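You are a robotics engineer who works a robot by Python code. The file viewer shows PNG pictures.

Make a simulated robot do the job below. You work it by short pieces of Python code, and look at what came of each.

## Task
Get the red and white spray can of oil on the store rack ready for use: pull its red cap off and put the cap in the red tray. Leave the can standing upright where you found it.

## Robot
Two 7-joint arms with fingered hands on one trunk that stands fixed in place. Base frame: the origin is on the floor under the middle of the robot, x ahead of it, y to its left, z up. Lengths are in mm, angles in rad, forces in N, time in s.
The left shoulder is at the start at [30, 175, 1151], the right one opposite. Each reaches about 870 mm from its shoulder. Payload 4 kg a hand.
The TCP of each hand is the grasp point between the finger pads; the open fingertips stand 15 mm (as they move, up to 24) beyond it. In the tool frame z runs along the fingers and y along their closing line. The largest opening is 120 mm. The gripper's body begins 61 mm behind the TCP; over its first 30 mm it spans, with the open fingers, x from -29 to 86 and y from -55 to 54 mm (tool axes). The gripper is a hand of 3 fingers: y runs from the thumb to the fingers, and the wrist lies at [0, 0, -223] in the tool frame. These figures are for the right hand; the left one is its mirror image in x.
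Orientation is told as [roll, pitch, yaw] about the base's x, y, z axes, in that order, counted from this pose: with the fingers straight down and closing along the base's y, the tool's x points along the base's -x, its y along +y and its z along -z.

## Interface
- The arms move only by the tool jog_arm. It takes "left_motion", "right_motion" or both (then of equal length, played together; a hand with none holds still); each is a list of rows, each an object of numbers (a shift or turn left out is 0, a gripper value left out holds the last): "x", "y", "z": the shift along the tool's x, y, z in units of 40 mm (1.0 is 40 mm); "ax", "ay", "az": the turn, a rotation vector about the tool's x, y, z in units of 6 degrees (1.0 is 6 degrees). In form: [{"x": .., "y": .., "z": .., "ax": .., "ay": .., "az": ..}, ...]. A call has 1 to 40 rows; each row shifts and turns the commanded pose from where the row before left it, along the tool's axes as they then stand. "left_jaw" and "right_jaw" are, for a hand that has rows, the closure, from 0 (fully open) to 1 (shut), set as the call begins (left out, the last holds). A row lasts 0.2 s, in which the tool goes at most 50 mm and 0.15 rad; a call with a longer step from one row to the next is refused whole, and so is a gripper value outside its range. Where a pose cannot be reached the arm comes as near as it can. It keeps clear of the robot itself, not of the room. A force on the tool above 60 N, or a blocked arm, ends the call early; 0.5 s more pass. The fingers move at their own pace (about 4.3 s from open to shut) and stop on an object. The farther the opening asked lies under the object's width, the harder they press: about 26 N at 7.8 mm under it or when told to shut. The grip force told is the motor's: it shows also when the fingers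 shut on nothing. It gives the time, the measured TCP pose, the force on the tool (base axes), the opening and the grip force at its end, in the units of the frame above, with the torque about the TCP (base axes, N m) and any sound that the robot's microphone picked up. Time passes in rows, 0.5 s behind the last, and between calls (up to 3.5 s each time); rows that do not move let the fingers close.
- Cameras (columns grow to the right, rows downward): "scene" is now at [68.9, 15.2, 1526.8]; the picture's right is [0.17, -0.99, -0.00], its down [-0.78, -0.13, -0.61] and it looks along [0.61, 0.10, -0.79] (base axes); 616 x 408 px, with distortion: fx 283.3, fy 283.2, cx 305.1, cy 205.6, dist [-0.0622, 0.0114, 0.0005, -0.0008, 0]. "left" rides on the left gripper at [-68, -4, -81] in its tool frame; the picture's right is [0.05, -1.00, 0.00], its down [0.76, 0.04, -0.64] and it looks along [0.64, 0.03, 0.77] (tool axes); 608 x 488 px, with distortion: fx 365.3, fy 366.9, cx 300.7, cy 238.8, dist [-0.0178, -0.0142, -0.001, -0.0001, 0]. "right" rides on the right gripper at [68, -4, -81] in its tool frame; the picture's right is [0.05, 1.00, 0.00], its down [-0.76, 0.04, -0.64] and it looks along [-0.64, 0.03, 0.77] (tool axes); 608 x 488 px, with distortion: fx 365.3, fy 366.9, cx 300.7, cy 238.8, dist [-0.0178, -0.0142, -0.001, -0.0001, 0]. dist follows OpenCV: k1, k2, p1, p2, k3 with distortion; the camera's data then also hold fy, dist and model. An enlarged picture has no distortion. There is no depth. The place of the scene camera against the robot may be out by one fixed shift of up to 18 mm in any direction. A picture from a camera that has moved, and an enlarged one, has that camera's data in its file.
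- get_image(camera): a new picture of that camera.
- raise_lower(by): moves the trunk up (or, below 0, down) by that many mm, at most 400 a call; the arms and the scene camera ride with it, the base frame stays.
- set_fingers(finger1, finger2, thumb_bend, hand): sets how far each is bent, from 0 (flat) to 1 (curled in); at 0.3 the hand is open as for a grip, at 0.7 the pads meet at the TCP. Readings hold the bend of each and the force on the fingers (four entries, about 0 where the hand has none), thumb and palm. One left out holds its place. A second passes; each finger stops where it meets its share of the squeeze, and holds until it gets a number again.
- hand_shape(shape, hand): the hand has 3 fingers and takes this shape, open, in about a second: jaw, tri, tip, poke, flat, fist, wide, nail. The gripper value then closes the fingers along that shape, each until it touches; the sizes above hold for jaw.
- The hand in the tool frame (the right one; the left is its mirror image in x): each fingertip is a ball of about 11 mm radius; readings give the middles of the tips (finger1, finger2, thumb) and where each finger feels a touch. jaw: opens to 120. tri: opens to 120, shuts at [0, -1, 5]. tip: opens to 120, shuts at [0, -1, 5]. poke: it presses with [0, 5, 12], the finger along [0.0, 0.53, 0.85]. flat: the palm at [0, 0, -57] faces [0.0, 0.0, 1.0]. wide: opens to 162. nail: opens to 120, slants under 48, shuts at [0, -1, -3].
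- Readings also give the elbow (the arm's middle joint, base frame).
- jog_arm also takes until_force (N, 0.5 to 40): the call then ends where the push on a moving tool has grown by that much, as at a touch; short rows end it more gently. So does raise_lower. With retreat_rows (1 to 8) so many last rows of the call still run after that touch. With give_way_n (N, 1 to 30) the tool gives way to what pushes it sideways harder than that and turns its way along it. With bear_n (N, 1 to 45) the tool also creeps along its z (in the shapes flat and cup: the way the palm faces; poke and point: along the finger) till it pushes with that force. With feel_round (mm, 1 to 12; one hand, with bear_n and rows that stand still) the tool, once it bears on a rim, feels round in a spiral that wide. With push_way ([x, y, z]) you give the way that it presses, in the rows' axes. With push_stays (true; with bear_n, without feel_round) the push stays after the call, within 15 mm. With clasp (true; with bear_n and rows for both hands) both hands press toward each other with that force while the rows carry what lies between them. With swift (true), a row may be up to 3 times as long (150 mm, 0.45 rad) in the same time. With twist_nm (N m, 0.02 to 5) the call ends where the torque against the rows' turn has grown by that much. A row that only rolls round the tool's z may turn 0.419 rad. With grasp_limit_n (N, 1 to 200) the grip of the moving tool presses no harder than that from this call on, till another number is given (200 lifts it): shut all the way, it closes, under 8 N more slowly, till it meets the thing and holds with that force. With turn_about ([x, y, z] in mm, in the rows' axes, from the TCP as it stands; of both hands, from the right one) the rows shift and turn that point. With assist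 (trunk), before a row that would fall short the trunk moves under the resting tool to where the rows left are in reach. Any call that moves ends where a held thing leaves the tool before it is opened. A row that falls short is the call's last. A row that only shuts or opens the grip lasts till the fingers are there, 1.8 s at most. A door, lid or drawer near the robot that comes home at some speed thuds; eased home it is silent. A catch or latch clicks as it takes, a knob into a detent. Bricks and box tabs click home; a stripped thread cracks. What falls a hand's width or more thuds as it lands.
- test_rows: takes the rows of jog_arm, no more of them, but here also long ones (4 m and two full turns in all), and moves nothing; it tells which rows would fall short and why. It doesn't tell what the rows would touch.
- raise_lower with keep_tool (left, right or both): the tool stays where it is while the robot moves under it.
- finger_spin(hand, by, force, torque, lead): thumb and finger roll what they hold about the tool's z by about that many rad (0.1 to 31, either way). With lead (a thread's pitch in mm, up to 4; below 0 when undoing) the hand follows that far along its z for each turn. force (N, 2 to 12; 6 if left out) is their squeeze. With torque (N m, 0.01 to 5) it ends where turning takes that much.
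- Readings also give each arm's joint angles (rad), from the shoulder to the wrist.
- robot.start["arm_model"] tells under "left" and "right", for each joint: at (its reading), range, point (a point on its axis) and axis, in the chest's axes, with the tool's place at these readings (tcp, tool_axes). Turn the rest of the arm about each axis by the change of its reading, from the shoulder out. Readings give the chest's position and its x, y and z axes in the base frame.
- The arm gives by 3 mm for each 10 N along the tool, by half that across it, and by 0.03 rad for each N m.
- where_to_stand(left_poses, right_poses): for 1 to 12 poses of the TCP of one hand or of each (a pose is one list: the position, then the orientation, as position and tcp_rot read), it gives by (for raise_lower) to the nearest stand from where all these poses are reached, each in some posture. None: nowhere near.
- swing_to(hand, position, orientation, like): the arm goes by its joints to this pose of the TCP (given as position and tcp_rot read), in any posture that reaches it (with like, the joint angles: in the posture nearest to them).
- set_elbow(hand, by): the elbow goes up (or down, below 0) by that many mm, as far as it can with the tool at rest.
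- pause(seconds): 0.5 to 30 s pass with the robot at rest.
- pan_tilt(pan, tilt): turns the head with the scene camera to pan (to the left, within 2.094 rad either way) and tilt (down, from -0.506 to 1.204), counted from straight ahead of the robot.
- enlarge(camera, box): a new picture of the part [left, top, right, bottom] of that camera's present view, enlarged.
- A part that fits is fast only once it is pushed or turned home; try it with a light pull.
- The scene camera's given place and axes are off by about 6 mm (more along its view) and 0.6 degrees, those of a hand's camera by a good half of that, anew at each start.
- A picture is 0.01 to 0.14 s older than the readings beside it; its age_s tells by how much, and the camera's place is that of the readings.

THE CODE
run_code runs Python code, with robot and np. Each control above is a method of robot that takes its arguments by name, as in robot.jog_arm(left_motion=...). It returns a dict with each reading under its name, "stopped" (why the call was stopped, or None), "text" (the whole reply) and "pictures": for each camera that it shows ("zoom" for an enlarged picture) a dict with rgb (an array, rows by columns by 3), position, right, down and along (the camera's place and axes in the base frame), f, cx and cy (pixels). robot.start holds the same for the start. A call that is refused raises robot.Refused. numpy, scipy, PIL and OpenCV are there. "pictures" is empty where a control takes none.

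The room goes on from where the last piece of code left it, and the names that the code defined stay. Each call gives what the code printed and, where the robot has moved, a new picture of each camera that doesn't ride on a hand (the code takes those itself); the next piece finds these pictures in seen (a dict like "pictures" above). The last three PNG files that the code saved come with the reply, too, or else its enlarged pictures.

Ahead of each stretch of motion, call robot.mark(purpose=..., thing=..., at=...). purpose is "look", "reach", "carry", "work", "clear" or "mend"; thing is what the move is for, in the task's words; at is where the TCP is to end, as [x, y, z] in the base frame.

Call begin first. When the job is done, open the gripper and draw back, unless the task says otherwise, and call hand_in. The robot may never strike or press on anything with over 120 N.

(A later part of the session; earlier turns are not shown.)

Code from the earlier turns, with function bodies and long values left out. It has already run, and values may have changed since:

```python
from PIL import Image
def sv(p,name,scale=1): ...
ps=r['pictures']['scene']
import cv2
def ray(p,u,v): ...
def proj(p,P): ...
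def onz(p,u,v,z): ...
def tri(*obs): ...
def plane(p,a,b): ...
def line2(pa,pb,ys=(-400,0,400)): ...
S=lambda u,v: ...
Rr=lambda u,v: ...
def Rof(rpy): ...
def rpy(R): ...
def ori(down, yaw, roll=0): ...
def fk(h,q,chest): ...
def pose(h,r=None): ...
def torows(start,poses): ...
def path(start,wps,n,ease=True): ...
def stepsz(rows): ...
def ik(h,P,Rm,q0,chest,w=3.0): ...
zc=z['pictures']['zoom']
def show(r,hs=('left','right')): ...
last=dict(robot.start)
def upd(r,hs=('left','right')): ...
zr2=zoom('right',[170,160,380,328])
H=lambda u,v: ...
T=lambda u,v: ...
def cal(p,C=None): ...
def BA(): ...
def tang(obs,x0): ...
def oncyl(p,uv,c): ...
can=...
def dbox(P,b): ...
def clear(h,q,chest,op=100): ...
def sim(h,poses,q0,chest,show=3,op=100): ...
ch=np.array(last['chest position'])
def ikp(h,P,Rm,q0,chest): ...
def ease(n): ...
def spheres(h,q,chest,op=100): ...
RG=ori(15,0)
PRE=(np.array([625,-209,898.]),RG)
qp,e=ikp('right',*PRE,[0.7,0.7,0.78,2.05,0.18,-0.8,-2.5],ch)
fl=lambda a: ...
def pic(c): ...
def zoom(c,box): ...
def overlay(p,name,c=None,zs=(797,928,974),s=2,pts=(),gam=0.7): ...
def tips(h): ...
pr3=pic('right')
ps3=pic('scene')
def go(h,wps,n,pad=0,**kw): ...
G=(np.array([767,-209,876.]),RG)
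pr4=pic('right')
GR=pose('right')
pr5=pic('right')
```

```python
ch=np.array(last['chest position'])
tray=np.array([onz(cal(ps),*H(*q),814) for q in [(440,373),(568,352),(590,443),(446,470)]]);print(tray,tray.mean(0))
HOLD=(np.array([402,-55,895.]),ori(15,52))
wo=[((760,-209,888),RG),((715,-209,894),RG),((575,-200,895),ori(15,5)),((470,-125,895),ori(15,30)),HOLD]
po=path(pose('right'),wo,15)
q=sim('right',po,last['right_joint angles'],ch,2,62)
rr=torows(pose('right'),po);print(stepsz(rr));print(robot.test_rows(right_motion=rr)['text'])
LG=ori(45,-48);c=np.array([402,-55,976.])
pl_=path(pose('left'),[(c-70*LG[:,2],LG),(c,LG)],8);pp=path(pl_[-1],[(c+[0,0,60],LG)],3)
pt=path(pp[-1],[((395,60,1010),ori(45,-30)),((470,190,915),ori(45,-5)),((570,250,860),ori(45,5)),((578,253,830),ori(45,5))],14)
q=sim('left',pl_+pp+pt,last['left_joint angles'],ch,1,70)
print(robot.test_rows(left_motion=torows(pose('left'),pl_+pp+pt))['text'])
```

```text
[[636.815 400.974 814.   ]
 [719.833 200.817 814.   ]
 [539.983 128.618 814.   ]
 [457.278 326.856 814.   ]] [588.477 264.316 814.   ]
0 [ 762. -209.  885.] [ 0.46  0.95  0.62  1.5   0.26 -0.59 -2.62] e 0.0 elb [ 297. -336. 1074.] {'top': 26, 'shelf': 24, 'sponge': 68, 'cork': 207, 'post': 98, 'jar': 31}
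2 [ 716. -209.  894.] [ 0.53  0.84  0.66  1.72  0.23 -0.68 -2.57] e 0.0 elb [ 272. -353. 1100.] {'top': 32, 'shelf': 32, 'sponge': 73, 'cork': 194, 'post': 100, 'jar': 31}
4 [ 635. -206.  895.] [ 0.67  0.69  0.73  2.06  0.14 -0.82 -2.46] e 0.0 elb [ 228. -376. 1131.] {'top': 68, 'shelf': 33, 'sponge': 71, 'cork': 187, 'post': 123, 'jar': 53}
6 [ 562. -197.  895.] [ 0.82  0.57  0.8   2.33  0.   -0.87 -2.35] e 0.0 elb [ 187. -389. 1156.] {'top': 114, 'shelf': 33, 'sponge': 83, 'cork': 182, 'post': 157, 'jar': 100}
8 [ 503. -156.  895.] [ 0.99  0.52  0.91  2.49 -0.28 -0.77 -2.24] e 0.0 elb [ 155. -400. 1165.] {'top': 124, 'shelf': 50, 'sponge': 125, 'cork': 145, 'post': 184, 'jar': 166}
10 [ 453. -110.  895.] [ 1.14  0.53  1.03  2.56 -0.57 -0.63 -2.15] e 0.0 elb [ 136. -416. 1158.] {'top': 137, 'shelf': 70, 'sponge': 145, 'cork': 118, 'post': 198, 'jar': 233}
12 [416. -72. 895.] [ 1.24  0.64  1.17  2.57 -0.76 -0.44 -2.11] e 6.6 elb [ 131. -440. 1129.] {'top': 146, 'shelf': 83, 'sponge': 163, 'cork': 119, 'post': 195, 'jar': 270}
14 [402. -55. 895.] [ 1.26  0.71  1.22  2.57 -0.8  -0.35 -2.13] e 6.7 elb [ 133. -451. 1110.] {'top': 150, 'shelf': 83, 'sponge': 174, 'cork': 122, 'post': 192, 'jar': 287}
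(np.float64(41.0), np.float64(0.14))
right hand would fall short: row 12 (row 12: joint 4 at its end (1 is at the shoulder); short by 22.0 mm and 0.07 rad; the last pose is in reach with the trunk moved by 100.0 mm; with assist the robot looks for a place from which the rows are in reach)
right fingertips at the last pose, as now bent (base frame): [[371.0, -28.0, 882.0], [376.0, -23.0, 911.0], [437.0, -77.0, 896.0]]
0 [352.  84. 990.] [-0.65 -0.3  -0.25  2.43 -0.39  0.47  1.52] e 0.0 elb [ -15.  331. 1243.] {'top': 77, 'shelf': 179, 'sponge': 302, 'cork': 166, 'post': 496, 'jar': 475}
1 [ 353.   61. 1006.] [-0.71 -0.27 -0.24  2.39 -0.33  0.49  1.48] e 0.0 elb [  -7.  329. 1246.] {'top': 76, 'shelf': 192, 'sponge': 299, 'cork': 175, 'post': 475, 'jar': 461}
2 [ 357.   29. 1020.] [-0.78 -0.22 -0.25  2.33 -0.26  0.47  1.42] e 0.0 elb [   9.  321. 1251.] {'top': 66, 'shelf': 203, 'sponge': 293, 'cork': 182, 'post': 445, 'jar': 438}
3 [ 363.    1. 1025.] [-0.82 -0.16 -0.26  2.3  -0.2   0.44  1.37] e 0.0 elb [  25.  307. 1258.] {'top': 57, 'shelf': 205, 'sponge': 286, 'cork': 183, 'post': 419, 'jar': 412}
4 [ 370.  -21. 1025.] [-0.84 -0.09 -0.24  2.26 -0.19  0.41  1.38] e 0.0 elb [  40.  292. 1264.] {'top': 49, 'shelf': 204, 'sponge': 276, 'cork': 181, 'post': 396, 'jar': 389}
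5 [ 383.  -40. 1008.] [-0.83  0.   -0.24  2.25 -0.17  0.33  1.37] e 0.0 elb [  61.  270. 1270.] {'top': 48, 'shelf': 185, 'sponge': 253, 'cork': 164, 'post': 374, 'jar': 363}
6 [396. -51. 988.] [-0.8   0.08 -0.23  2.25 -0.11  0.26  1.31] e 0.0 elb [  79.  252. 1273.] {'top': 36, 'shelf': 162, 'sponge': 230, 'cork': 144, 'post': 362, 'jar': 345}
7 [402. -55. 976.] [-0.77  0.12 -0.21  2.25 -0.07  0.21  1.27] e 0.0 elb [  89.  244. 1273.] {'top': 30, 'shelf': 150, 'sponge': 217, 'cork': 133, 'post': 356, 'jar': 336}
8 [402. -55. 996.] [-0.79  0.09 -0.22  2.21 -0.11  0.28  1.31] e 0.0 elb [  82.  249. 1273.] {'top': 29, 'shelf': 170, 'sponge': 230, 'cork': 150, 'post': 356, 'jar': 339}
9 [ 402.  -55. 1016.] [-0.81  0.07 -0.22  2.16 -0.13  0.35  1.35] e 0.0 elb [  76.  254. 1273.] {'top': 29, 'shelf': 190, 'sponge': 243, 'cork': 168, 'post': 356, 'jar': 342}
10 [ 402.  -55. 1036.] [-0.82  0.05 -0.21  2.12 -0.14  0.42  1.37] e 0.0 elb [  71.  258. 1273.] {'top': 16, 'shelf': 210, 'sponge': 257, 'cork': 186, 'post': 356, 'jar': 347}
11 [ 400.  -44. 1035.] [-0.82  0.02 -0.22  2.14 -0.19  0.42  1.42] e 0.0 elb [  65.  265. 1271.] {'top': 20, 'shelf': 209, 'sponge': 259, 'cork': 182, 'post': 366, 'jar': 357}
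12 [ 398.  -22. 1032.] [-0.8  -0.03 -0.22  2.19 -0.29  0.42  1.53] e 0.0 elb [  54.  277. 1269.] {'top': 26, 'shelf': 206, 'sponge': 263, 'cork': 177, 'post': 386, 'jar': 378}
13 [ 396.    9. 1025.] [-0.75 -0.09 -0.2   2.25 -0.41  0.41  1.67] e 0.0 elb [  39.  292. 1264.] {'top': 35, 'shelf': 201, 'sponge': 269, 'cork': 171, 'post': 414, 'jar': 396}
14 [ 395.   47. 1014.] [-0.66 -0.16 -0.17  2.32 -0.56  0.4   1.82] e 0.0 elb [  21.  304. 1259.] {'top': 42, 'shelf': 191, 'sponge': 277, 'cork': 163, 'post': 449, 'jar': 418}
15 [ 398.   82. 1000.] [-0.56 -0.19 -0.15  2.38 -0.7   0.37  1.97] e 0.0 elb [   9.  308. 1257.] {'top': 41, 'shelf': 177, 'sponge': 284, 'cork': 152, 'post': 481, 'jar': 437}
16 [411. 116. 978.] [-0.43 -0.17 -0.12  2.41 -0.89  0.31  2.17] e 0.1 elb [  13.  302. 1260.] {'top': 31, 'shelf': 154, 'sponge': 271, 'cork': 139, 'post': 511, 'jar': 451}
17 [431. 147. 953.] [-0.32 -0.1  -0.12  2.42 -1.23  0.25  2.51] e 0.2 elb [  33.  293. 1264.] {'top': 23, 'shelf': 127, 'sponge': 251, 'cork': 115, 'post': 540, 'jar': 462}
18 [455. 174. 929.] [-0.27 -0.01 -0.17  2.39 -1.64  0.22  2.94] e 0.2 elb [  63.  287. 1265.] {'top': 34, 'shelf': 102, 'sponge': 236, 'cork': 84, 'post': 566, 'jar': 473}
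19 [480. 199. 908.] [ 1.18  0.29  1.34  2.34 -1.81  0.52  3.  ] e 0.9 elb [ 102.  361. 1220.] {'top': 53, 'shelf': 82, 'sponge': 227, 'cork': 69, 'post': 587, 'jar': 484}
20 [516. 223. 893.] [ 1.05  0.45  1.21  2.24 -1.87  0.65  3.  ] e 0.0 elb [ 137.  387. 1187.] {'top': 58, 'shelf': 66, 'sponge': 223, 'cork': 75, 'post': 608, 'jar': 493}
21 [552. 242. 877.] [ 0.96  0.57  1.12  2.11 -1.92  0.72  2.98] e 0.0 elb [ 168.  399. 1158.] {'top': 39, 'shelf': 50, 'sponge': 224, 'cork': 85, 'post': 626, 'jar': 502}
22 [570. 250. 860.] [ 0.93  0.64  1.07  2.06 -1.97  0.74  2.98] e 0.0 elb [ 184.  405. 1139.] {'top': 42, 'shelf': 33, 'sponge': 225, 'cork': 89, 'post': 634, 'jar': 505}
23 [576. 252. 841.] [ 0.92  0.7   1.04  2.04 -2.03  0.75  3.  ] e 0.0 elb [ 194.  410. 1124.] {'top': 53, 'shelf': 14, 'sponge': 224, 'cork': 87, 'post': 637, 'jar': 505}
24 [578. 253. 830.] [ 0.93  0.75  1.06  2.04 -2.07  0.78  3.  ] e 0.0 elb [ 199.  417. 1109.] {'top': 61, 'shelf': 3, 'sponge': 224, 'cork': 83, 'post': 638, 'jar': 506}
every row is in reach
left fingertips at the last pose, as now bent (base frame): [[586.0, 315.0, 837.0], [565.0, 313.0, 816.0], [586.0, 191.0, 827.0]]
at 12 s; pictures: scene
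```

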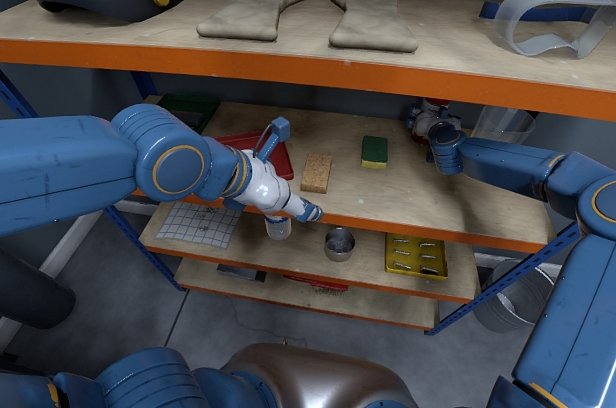

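```python
HOLD=(np.array([398,-70,884.]),ori(15,64))
wo=[((760,-209,888),RG),((715,-209,894),RG),((590,-203,895),ori(15,6)),((480,-140,895),ori(15,35)),HOLD]
po=path(pose('right'),wo,17)
q=sim('right',po,last['right_joint angles'],ch,2,62)
rr=torows(pose('right'),po);print(stepsz(rr));t=robot.test_rows(right_motion=rr)['text'];print(t)
if 'fall short' not in t and stepsz(rr)[1]<0.15:
    robot.mark(purpose='carry',thing='spray can of oil',at=fl(HOLD[0]))
    upd(robot.jog_arm(right_motion=rr))
    pr6=pic('right');pl6=pic('left');ps6=pic('scene')
    P,Rm=pose('right');dzz=P[2]-GR[0][2];cc=P+Rm@GR[1].T@(np.r_[can[:2],GR[0][2]]-GR[0]);c6=np.r_[cc[:2],can[2]];zs6=np.array([797,928,974])+dzz;print(c6,zs6)
    overlay(pr6,'right.png',c6,zs6);overlay(pl6,'left.png',c6,zs6);zs_6=zoom('scene',[290,170,470,290]);overlay(zs_6,'scene.png',c6,zs6,pts=list(tips('right'))+list(tips('left')))
```

```text
0 [ 762. -209.  885.] [ 0.46  0.95  0.62  1.5   0.25 -0.58 -2.62] e 0.0 elb [ 298. -335. 1074.] {'top': 27, 'shelf': 23, 'sponge': 68, 'cork': 207, 'post': 98, 'jar': 31}
2 [ 719. -209.  894.] [ 0.53  0.85  0.66  1.71  0.23 -0.68 -2.57] e 0.0 elb [ 273. -352. 1099.] {'top': 31, 'shelf': 32, 'sponge': 73, 'cork': 194, 'post': 100, 'jar': 30}
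4 [ 642. -207.  895.] [ 0.67  0.71  0.73  2.03  0.13 -0.79 -2.46] e 0.0 elb [ 230. -377. 1128.] {'top': 65, 'shelf': 33, 'sponge': 72, 'cork': 188, 'post': 119, 'jar': 49}
6 [ 575. -200.  895.] [ 0.84  0.6   0.81  2.27 -0.03 -0.81 -2.36] e 0.0 elb [ 189. -393. 1149.] {'top': 107, 'shelf': 33, 'sponge': 78, 'cork': 187, 'post': 148, 'jar': 88}
8 [ 524. -174.  895.] [ 1.04  0.56  0.94  2.4  -0.33 -0.68 -2.24] e 0.0 elb [ 153. -412. 1153.] {'top': 121, 'shelf': 38, 'sponge': 110, 'cork': 162, 'post': 167, 'jar': 139}
10 [ 480. -140.  895.] [ 1.26  0.63  1.13  2.45 -0.65 -0.47 -2.14] e 0.0 elb [ 124. -441. 1131.] {'top': 127, 'shelf': 53, 'sponge': 135, 'cork': 137, 'post': 174, 'jar': 192}
12 [ 440. -110.  892.] [ 1.41  0.82  1.31  2.46 -0.88 -0.21 -2.1 ] e 0.0 elb [ 105. -476. 1077.] {'top': 139, 'shelf': 67, 'sponge': 148, 'cork': 132, 'post': 175, 'jar': 232}
14 [410. -82. 887.] [ 1.45  1.06  1.42  2.46 -0.95  0.08 -2.18] e 0.0 elb [ 102. -498. 1002.] {'top': 152, 'shelf': 74, 'sponge': 167, 'cork': 137, 'post': 171, 'jar': 263}
16 [398. -70. 884.] [ 1.43  1.15  1.45  2.45 -0.94  0.2  -2.23] e 0.0 elb [ 107. -500.  974.] {'top': 157, 'shelf': 73, 'sponge': 176, 'cork': 126, 'post': 168, 'jar': 277}
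(np.float64(39.2), np.float64(0.133))
every row is in reach
right fingertips at the last pose, as now bent (base frame): [[362.0, -50.0, 871.0], [366.0, -44.0, 900.0], [437.0, -84.0, 886.0]]
t 15.6 stopped None chest [-0.3, -1.3, 951.0]
left [351.7, 96.2, 978.9] [0.001, -0.695, -0.612] F [-0.3, -0.5, -0.1] T [-0.02, 0.02, 0.01] w 102.4 g 0.1
   q [-0.616, -0.304, -0.253, 2.456, -0.415, 0.457, 1.536] elb [-15.5, 329.3, 1243.8] ff [0.1, 0.0, 0.1, 0.0, 0.1, 0.0]
right [399.1, -68.9, 886.1] [0.004, -1.313, 1.113] F [-0.5, -0.9, -3.1] T [-0.03, 0.02, 0.01] w 59.1 g 25.6
   q [1.435, 1.201, 1.484, 2.443, -1.096, 0.244, -2.08] elb [107.3, -500.9, 958.1] ff [12.7, 12.3, 0.1, 0.1, 25.4, 0.0]
  + right_touch [[15.7, 32.9, 4.1], [-15.6, 32.3, 1.7], [-0.3, -32.1, 3.4]]
  + right joints allow a turn about the tool's z of [6.283, -1.222]
[399.877 -66.909  32.271] [808.5 939.5 985.5]
at 16 s; pictures: scene, right.png, left.png, scene.png
```

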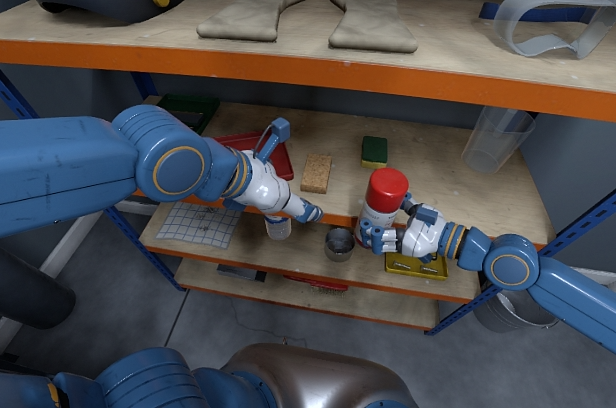

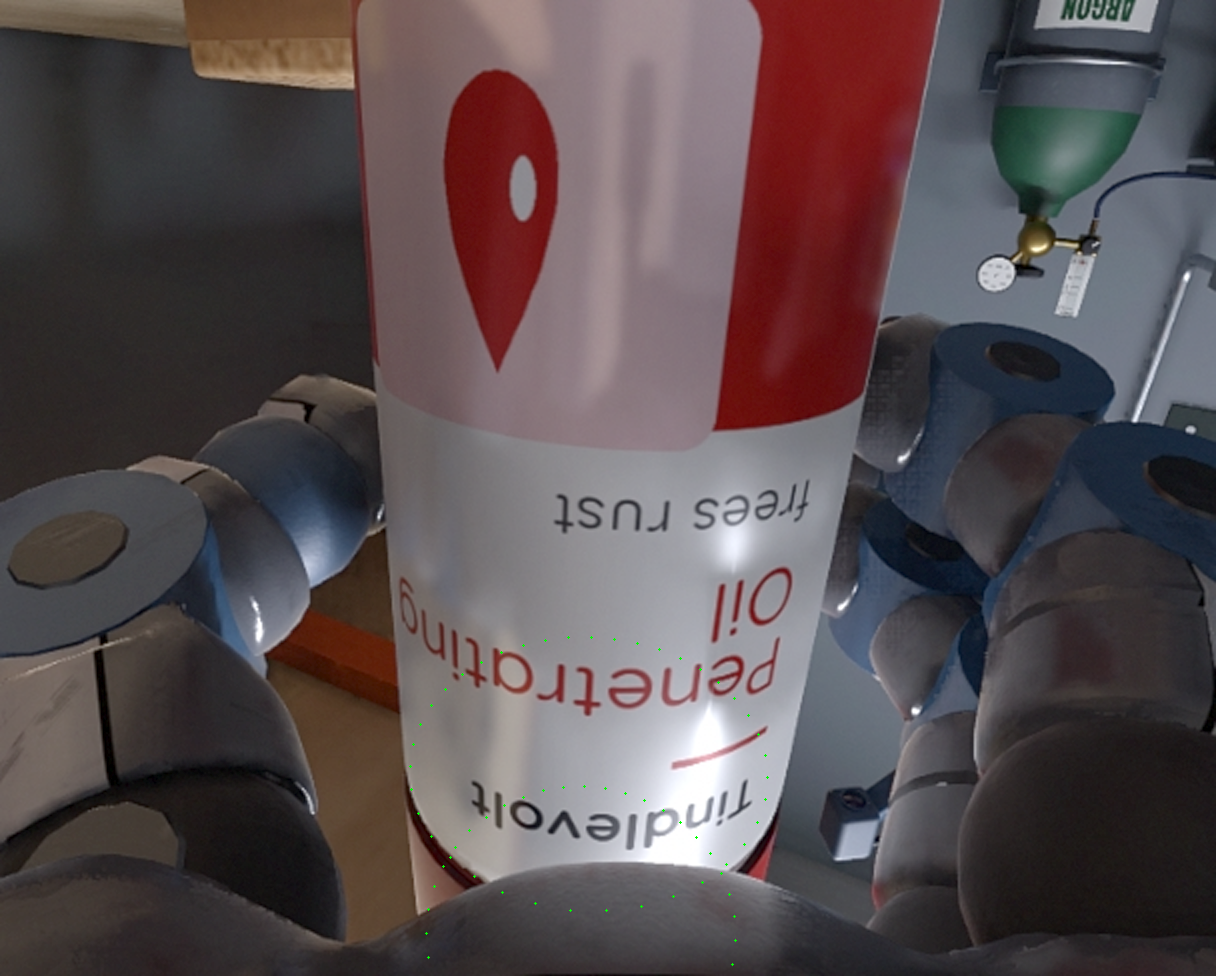

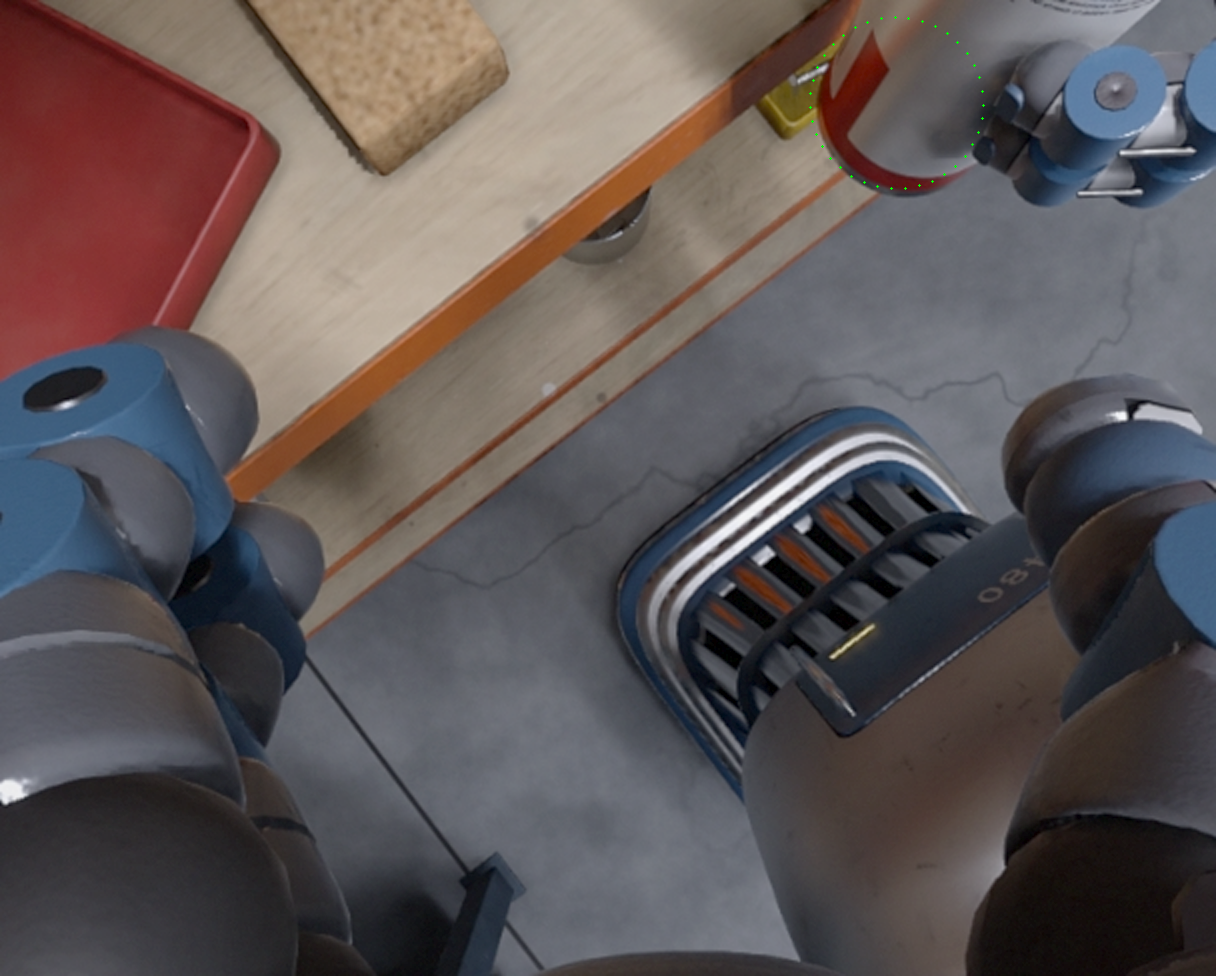

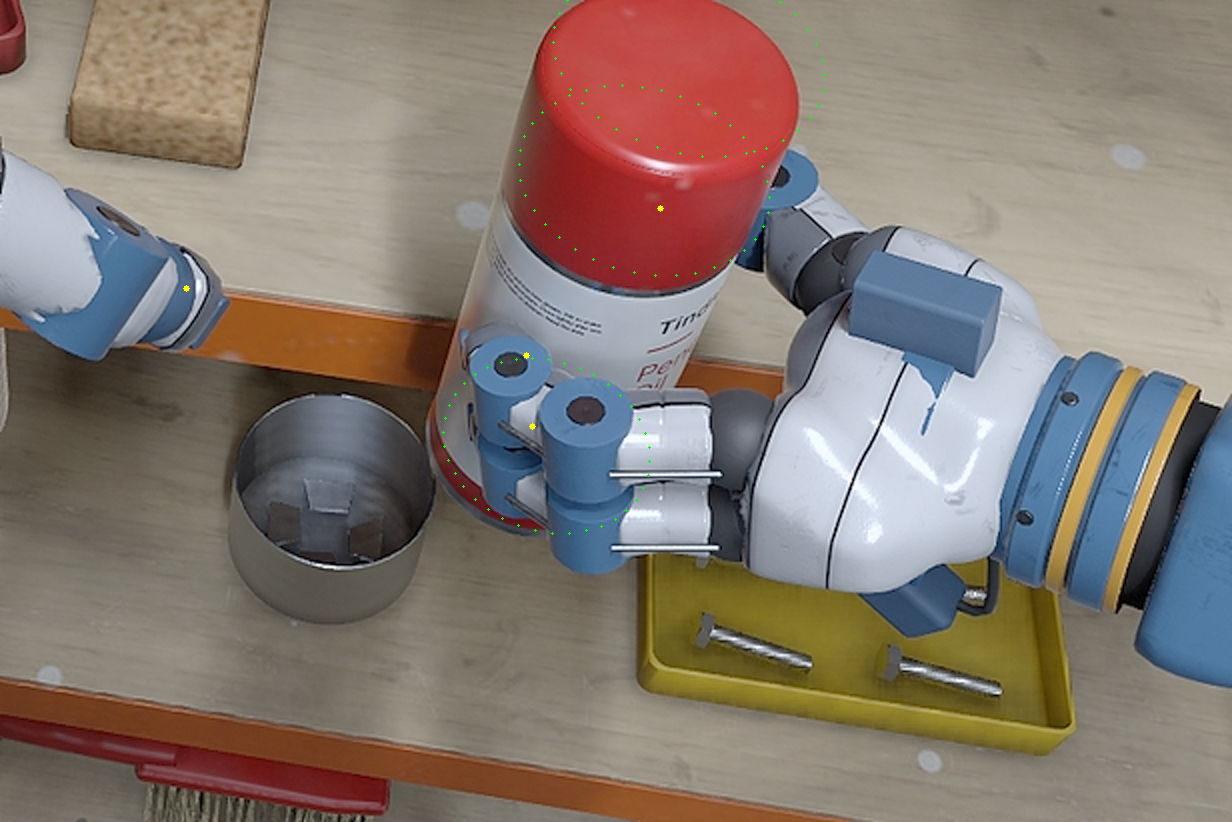

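```python
ch=np.array(last['chest position'])
LG=ori(47,-54);c=np.array([399,-68,966.])
LP=(c-48*LG[:,2],LG)
pl_=path(pose('left'),[((362,10,1010),ori(48,-48)),LP],7)
sim('left',pl_+path(LP,[(c,LG)],2)+path((c,LG),[(c+[0,0,58],LG)],2),last['left_joint angles'],ch,1,92)
robot.mark(purpose='reach',thing='red cap',at=fl(c))
go('left',[((362,10,1010),ori(48,-48)),LP],7,left_jaw=0.25)
pl7=pic('left');overlay(pl7,'left.png',c6,zs6,pts=list(tips('left'))+list(tips('right')));zs_7=zoom('scene',[290,130,470,250]);overlay(zs_7,'scene.png',c6,zs6,pts=list(tips('right'))+list(tips('left')))
```

```text
0 [352.  87. 985.] [-0.65 -0.29 -0.26  2.43 -0.39  0.47  1.51] e 0.0 elb [ -15.  329. 1245.] {'top': 76, 'shelf': 172, 'sponge': 300, 'cork': 160, 'post': 492, 'jar': 475}
1 [353.  69. 995.] [-0.7  -0.27 -0.26  2.4  -0.34  0.49  1.47] e 0.0 elb [  -6.  326. 1247.] {'top': 74, 'shelf': 180, 'sponge': 294, 'cork': 163, 'post': 476, 'jar': 464}
2 [ 357.   41. 1006.] [-0.76 -0.22 -0.27  2.35 -0.27  0.49  1.4 ] e 0.0 elb [   9.  319. 1252.] {'top': 71, 'shelf': 188, 'sponge': 285, 'cork': 167, 'post': 451, 'jar': 447}
3 [ 361.   14. 1010.] [-0.81 -0.15 -0.29  2.31 -0.19  0.47  1.31] e 0.0 elb [  26.  306. 1259.] {'top': 63, 'shelf': 190, 'sponge': 274, 'cork': 167, 'post': 427, 'jar': 421}
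4 [ 369.  -14. 1008.] [-0.85 -0.07 -0.3   2.27 -0.08  0.44  1.2 ] e 0.0 elb [  44.  288. 1266.] {'top': 56, 'shelf': 186, 'sponge': 261, 'cork': 161, 'post': 401, 'jar': 391}
5 [ 376.  -32. 1004.] [-0.85 -0.01 -0.31  2.24  0.02  0.41  1.1 ] e 0.0 elb [  58.  272. 1270.] {'top': 51, 'shelf': 180, 'sponge': 249, 'cork': 156, 'post': 383, 'jar': 369}
6 [ 380.  -42. 1001.] [-0.85  0.02 -0.3   2.22  0.07  0.39  1.04] e 0.0 elb [  65.  264. 1271.] {'top': 47, 'shelf': 177, 'sponge': 242, 'cork': 153, 'post': 374, 'jar': 358}
7 [389. -55. 984.] [-0.82  0.1  -0.28  2.22  0.15  0.33  0.97] e 0.0 elb [  82.  247. 1274.] {'top': 37, 'shelf': 158, 'sponge': 223, 'cork': 138, 'post': 359, 'jar': 340}
8 [399. -68. 966.] [-0.77  0.17 -0.23  2.21  0.22  0.27  0.9 ] e 0.0 elb [ 100.  231. 1273.] {'top': 31, 'shelf': 140, 'sponge': 204, 'cork': 126, 'post': 344, 'jar': 322}
9 [399. -68. 995.] [-0.82  0.13 -0.26  2.15  0.12  0.36  1.02] e 0.0 elb [  89.  238. 1274.] {'top': 28, 'shelf': 169, 'sponge': 222, 'cork': 150, 'post': 344, 'jar': 325}
10 [ 399.  -68. 1024.] [-0.86  0.1  -0.27  2.09  0.06  0.46  1.1 ] e 0.0 elb [  81.  244. 1274.] {'top': 21, 'shelf': 198, 'sponge': 243, 'cork': 176, 'post': 344, 'jar': 330}
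step (np.float64(29.7), np.float64(0.074))
t 17.5 stopped None chest [-0.5, -1.0, 951.0]
left [379.7, -39.8, 1001.5] [0.0, -0.75, -0.938] F [-0.4, 0.6, -0.1] T [-0.01, -0.02, 0.04] w 90.4 g 0.1
   q [-0.853, 0.024, -0.302, 2.225, 0.054, 0.389, 1.065] elb [66.6, 263.3, 1272.6] ff [0.0, 0.0, 0.0, 0.0, 0.1, 0.0]
  + right_touch [[14.7, 33.3, 3.5], [-15.5, 31.9, 1.6], [0.0, -32.8, 3.0]]
  + left joints allow a turn about the tool's z of [4.014, -1.92]
at 17 s; pictures: scene, left.png, scene.png
```

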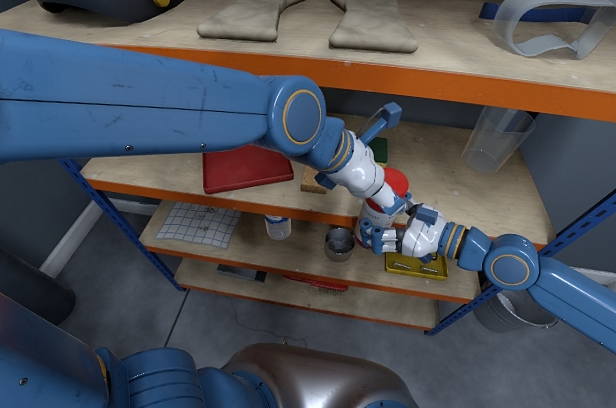

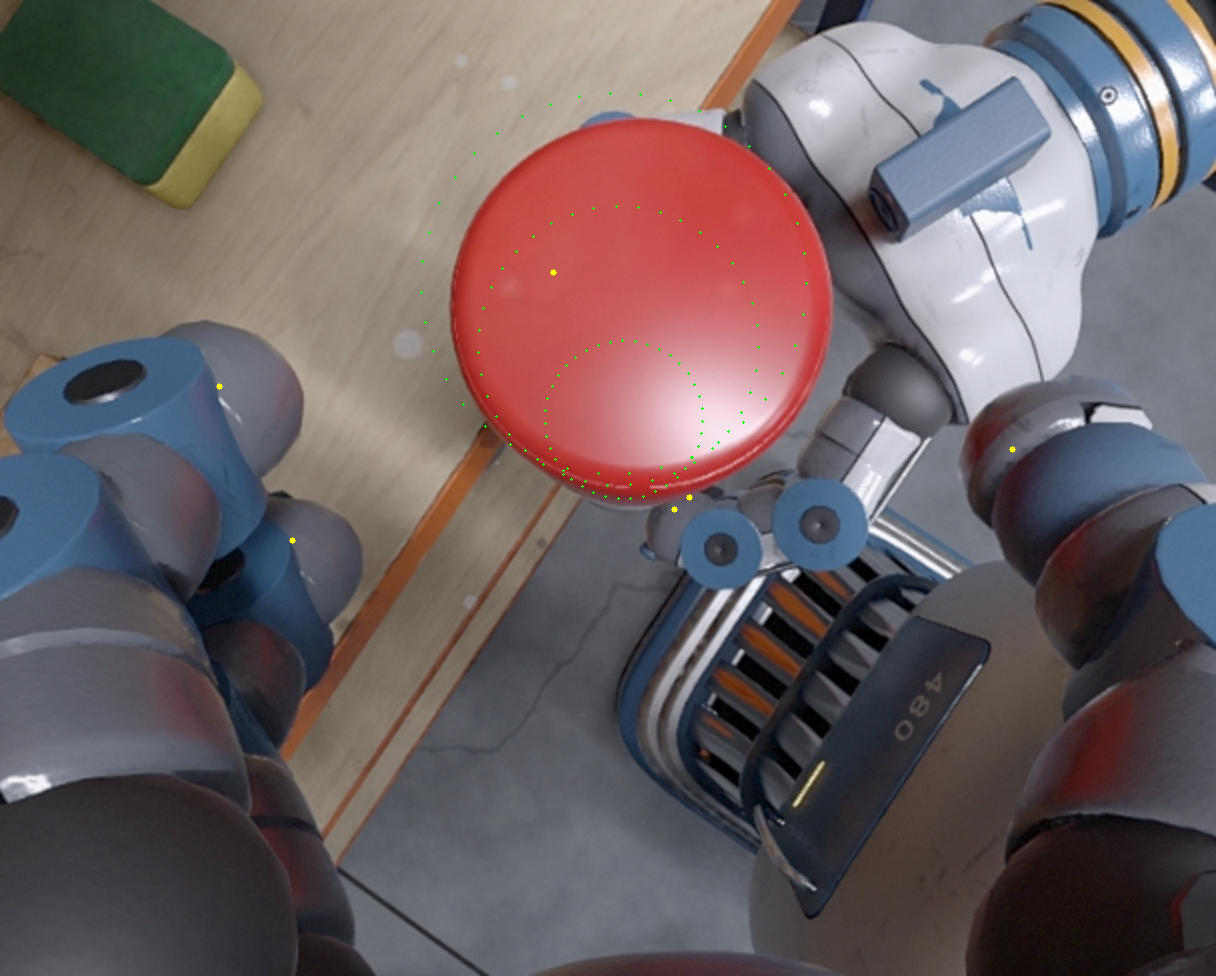

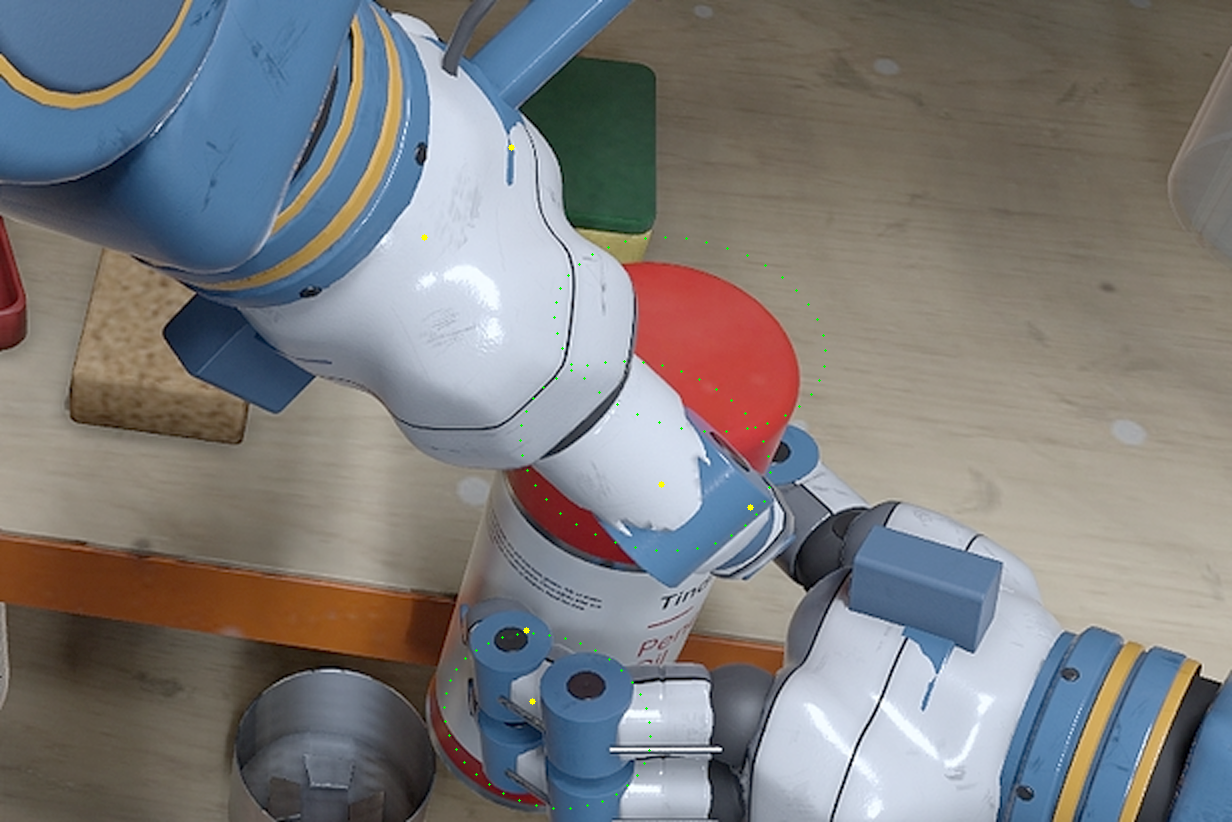

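```python
c=np.array([397.2,-67.2,965.])
robot.mark(purpose='reach',thing='red cap',at=fl(c))
r=go('left',[(c,LG)],4)
pl8=pic('left');overlay(pl8,'left0.png',c6,zs6,pts=list(tips('left')))
if r['stopped'] is None and np.linalg.norm(pose('left')[0]-c)<4 and np.linalg.norm(last['left_contact_force'])<2.5:
    upd(robot.jog_arm(left_motion=[dict(x=0.0)],left_jaw=1.0))
    print(tips('left'))
pl9=pic('left');overlay(pl9,'left.png',c6,zs6,pts=list(tips('left')));overlay(zoom('scene',[320,140,470,240]),'scene.png',c6,[],pts=[])
```

```text
step (np.float64(16.3), np.float64(0.002))
t 18.7 stopped None chest [-0.5, -1.0, 951.0]
left [398.2, -68.5, 964.6] [0.001, -0.75, -0.944] F [-0.5, 0.2, -0.1] T [-0.03, -0.02, 0.03] w 90.4 g 0.0
   q [-0.785, 0.171, -0.246, 2.215, 0.234, 0.264, 0.89] elb [101.3, 230.4, 1275.1] ff [0.0, 0.0, 0.1, 0.0, 0.1, 0.0]
  + right_touch [[14.9, 32.7, 4.0], [-15.7, 32.9, 2.1], [-0.8, -33.2, 2.9]]
  + left joints allow a turn about the tool's z of [5.236, -2.967]
t 21.8 stopped None chest [-0.5, -1.1, 951.0]
left [397.7, -69.0, 964.9] [0.003, -0.751, -0.945] F [0.1, -0.3, -2.2] T [0.04, -0.03, 0.06] w 57.6 g 26.0
   q [-0.794, 0.171, -0.253, 2.215, 0.223, 0.264, 0.902] elb [99.9, 231.6, 1273.9] ff [11.4, 12.8, 0.1, 0.0, 24.1, 0.0]
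right [399.3, -68.8, 886.9] [-0.003, -1.313, 1.119] F [-0.6, -0.5, 0.0] T [-0.05, -0.08, -0.03] w 59.0 g 26.1
   q [1.436, 1.196, 1.485, 2.445, -1.096, 0.241, -2.077] elb [106.8, -500.8, 958.0] ff [12.8, 12.7, 0.0, 0.1, 24.6, 0.1]
  + left_mean force [0.18, -0.19, -0.2]
  + left_touch [[-12.8, 32.4, 2.3], [14.7, 33.9, 4.6], [0.6, -30.3, 1.3]]
  + right_mean force [-0.06, 0.19, -2.53]
  + right_touch [[14.2, 33.1, 4.1], [-15.1, 32.7, 3.4], [-0.5, -32.9, 2.6]]
  + left joints allow a turn about the tool's z of [5.236, -2.967]
[[437.717 -58.448 972.252]
 [427.185 -37.219 951.132]
 [367.507 -93.956 962.324]]
at 22 s; pictures: scene, left0.png, left.png, scene.png
```

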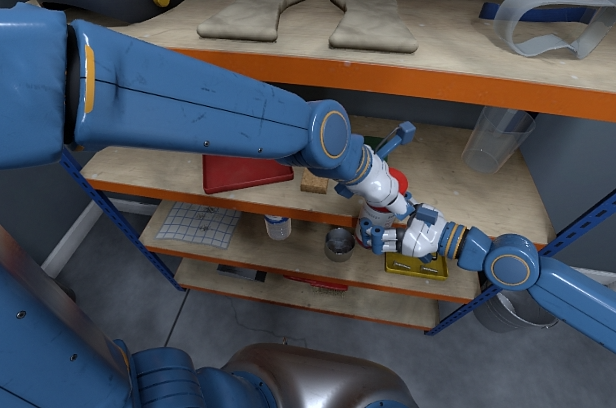

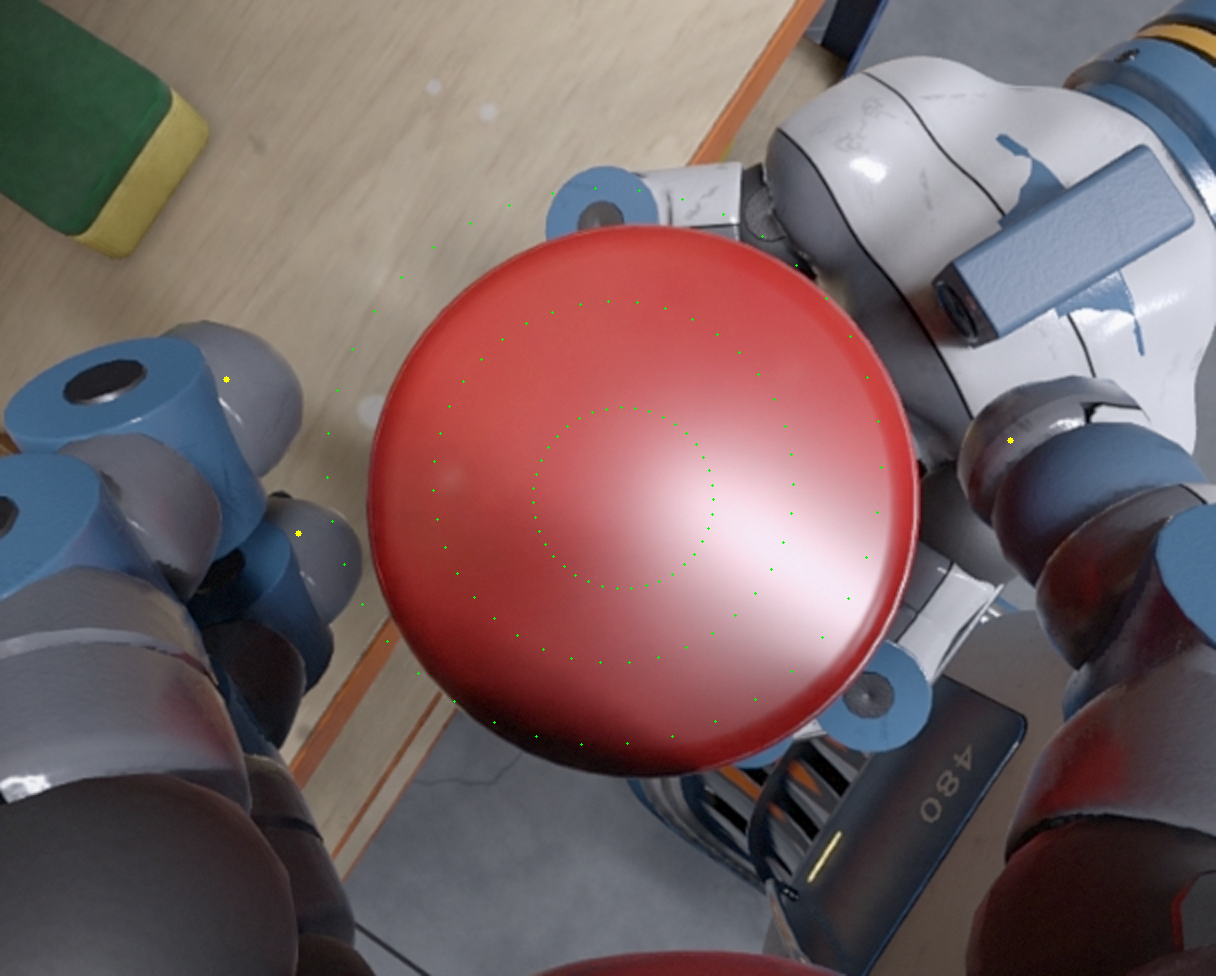

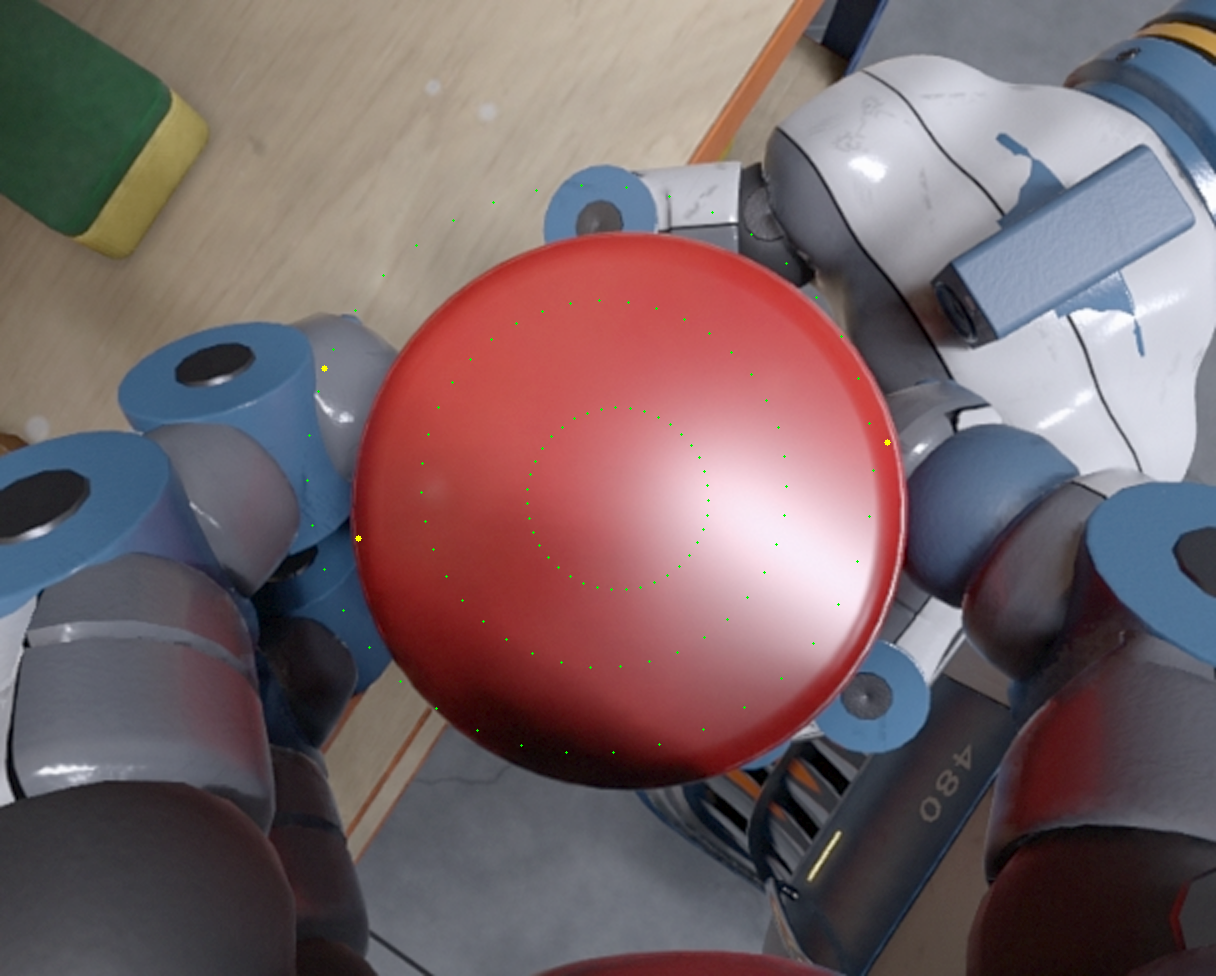

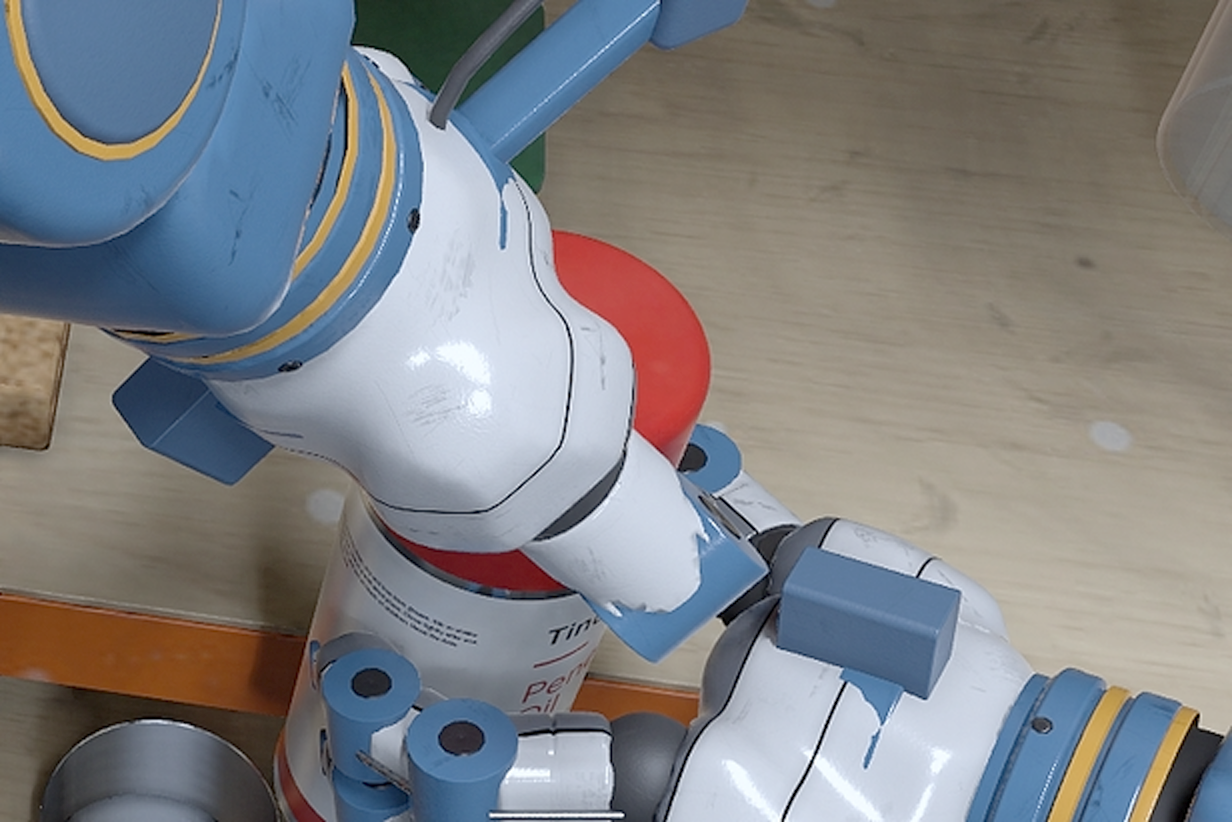

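```python
LC=pose('left')
robot.mark(purpose='work',thing='red cap',at=fl(LC[0]+[0,0,58]))
rows=torows(LC,path(LC,[(LC[0]+[0,0,24],LC[1])],8,ease=False))
r=upd(robot.jog_arm(left_motion=rows))
pl10=pic('left');overlay(pl10,'left.png',c6,[]);pr10=pic('right');overlay(pr10,'right.png',c6,[]);overlay(zoom('scene',[320,140,470,240]),'scene.png',c6,[],pts=[])
```

```text
t 23.9 stopped None chest [-0.4, -1.1, 951.0]
left [396.0, -68.5, 988.3] [0.001, -0.752, -0.944] F [0.1, 0.4, 0.4] T [0.03, -0.02, 0.03] w 57.6 g 26.2
   q [-0.853, 0.133, -0.291, 2.171, 0.14, 0.34, 1.004] elb [87.5, 236.0, 1277.0] ff [11.3, 12.9, 0.0, 0.0, 24.5, 0.0]
right [399.3, -68.6, 886.1] [0.009, -1.312, 1.11] F [-0.4, -0.7, -2.8] T [0.03, 0.03, 0.01] w 59.1 g 25.7
   q [1.435, 1.201, 1.482, 2.442, -1.096, 0.243, -2.08] elb [107.7, -501.6, 958.4] ff [12.8, 12.3, 0.0, 0.1, 25.5, 0.0]
  + left_touch [[-14.7, 31.5, 2.4], [14.6, 33.6, 5.0], [-0.3, -30.1, 1.4]]
  + right_touch [[15.6, 33.4, 5.0], [-14.9, 33.4, 1.8], [-0.6, -32.4, 3.4]]
  + left joints allow a turn about the tool's z of [5.236, -2.793]
  + heard pop
at 24 s; pictures: scene, left.png, right.png, scene.png
```

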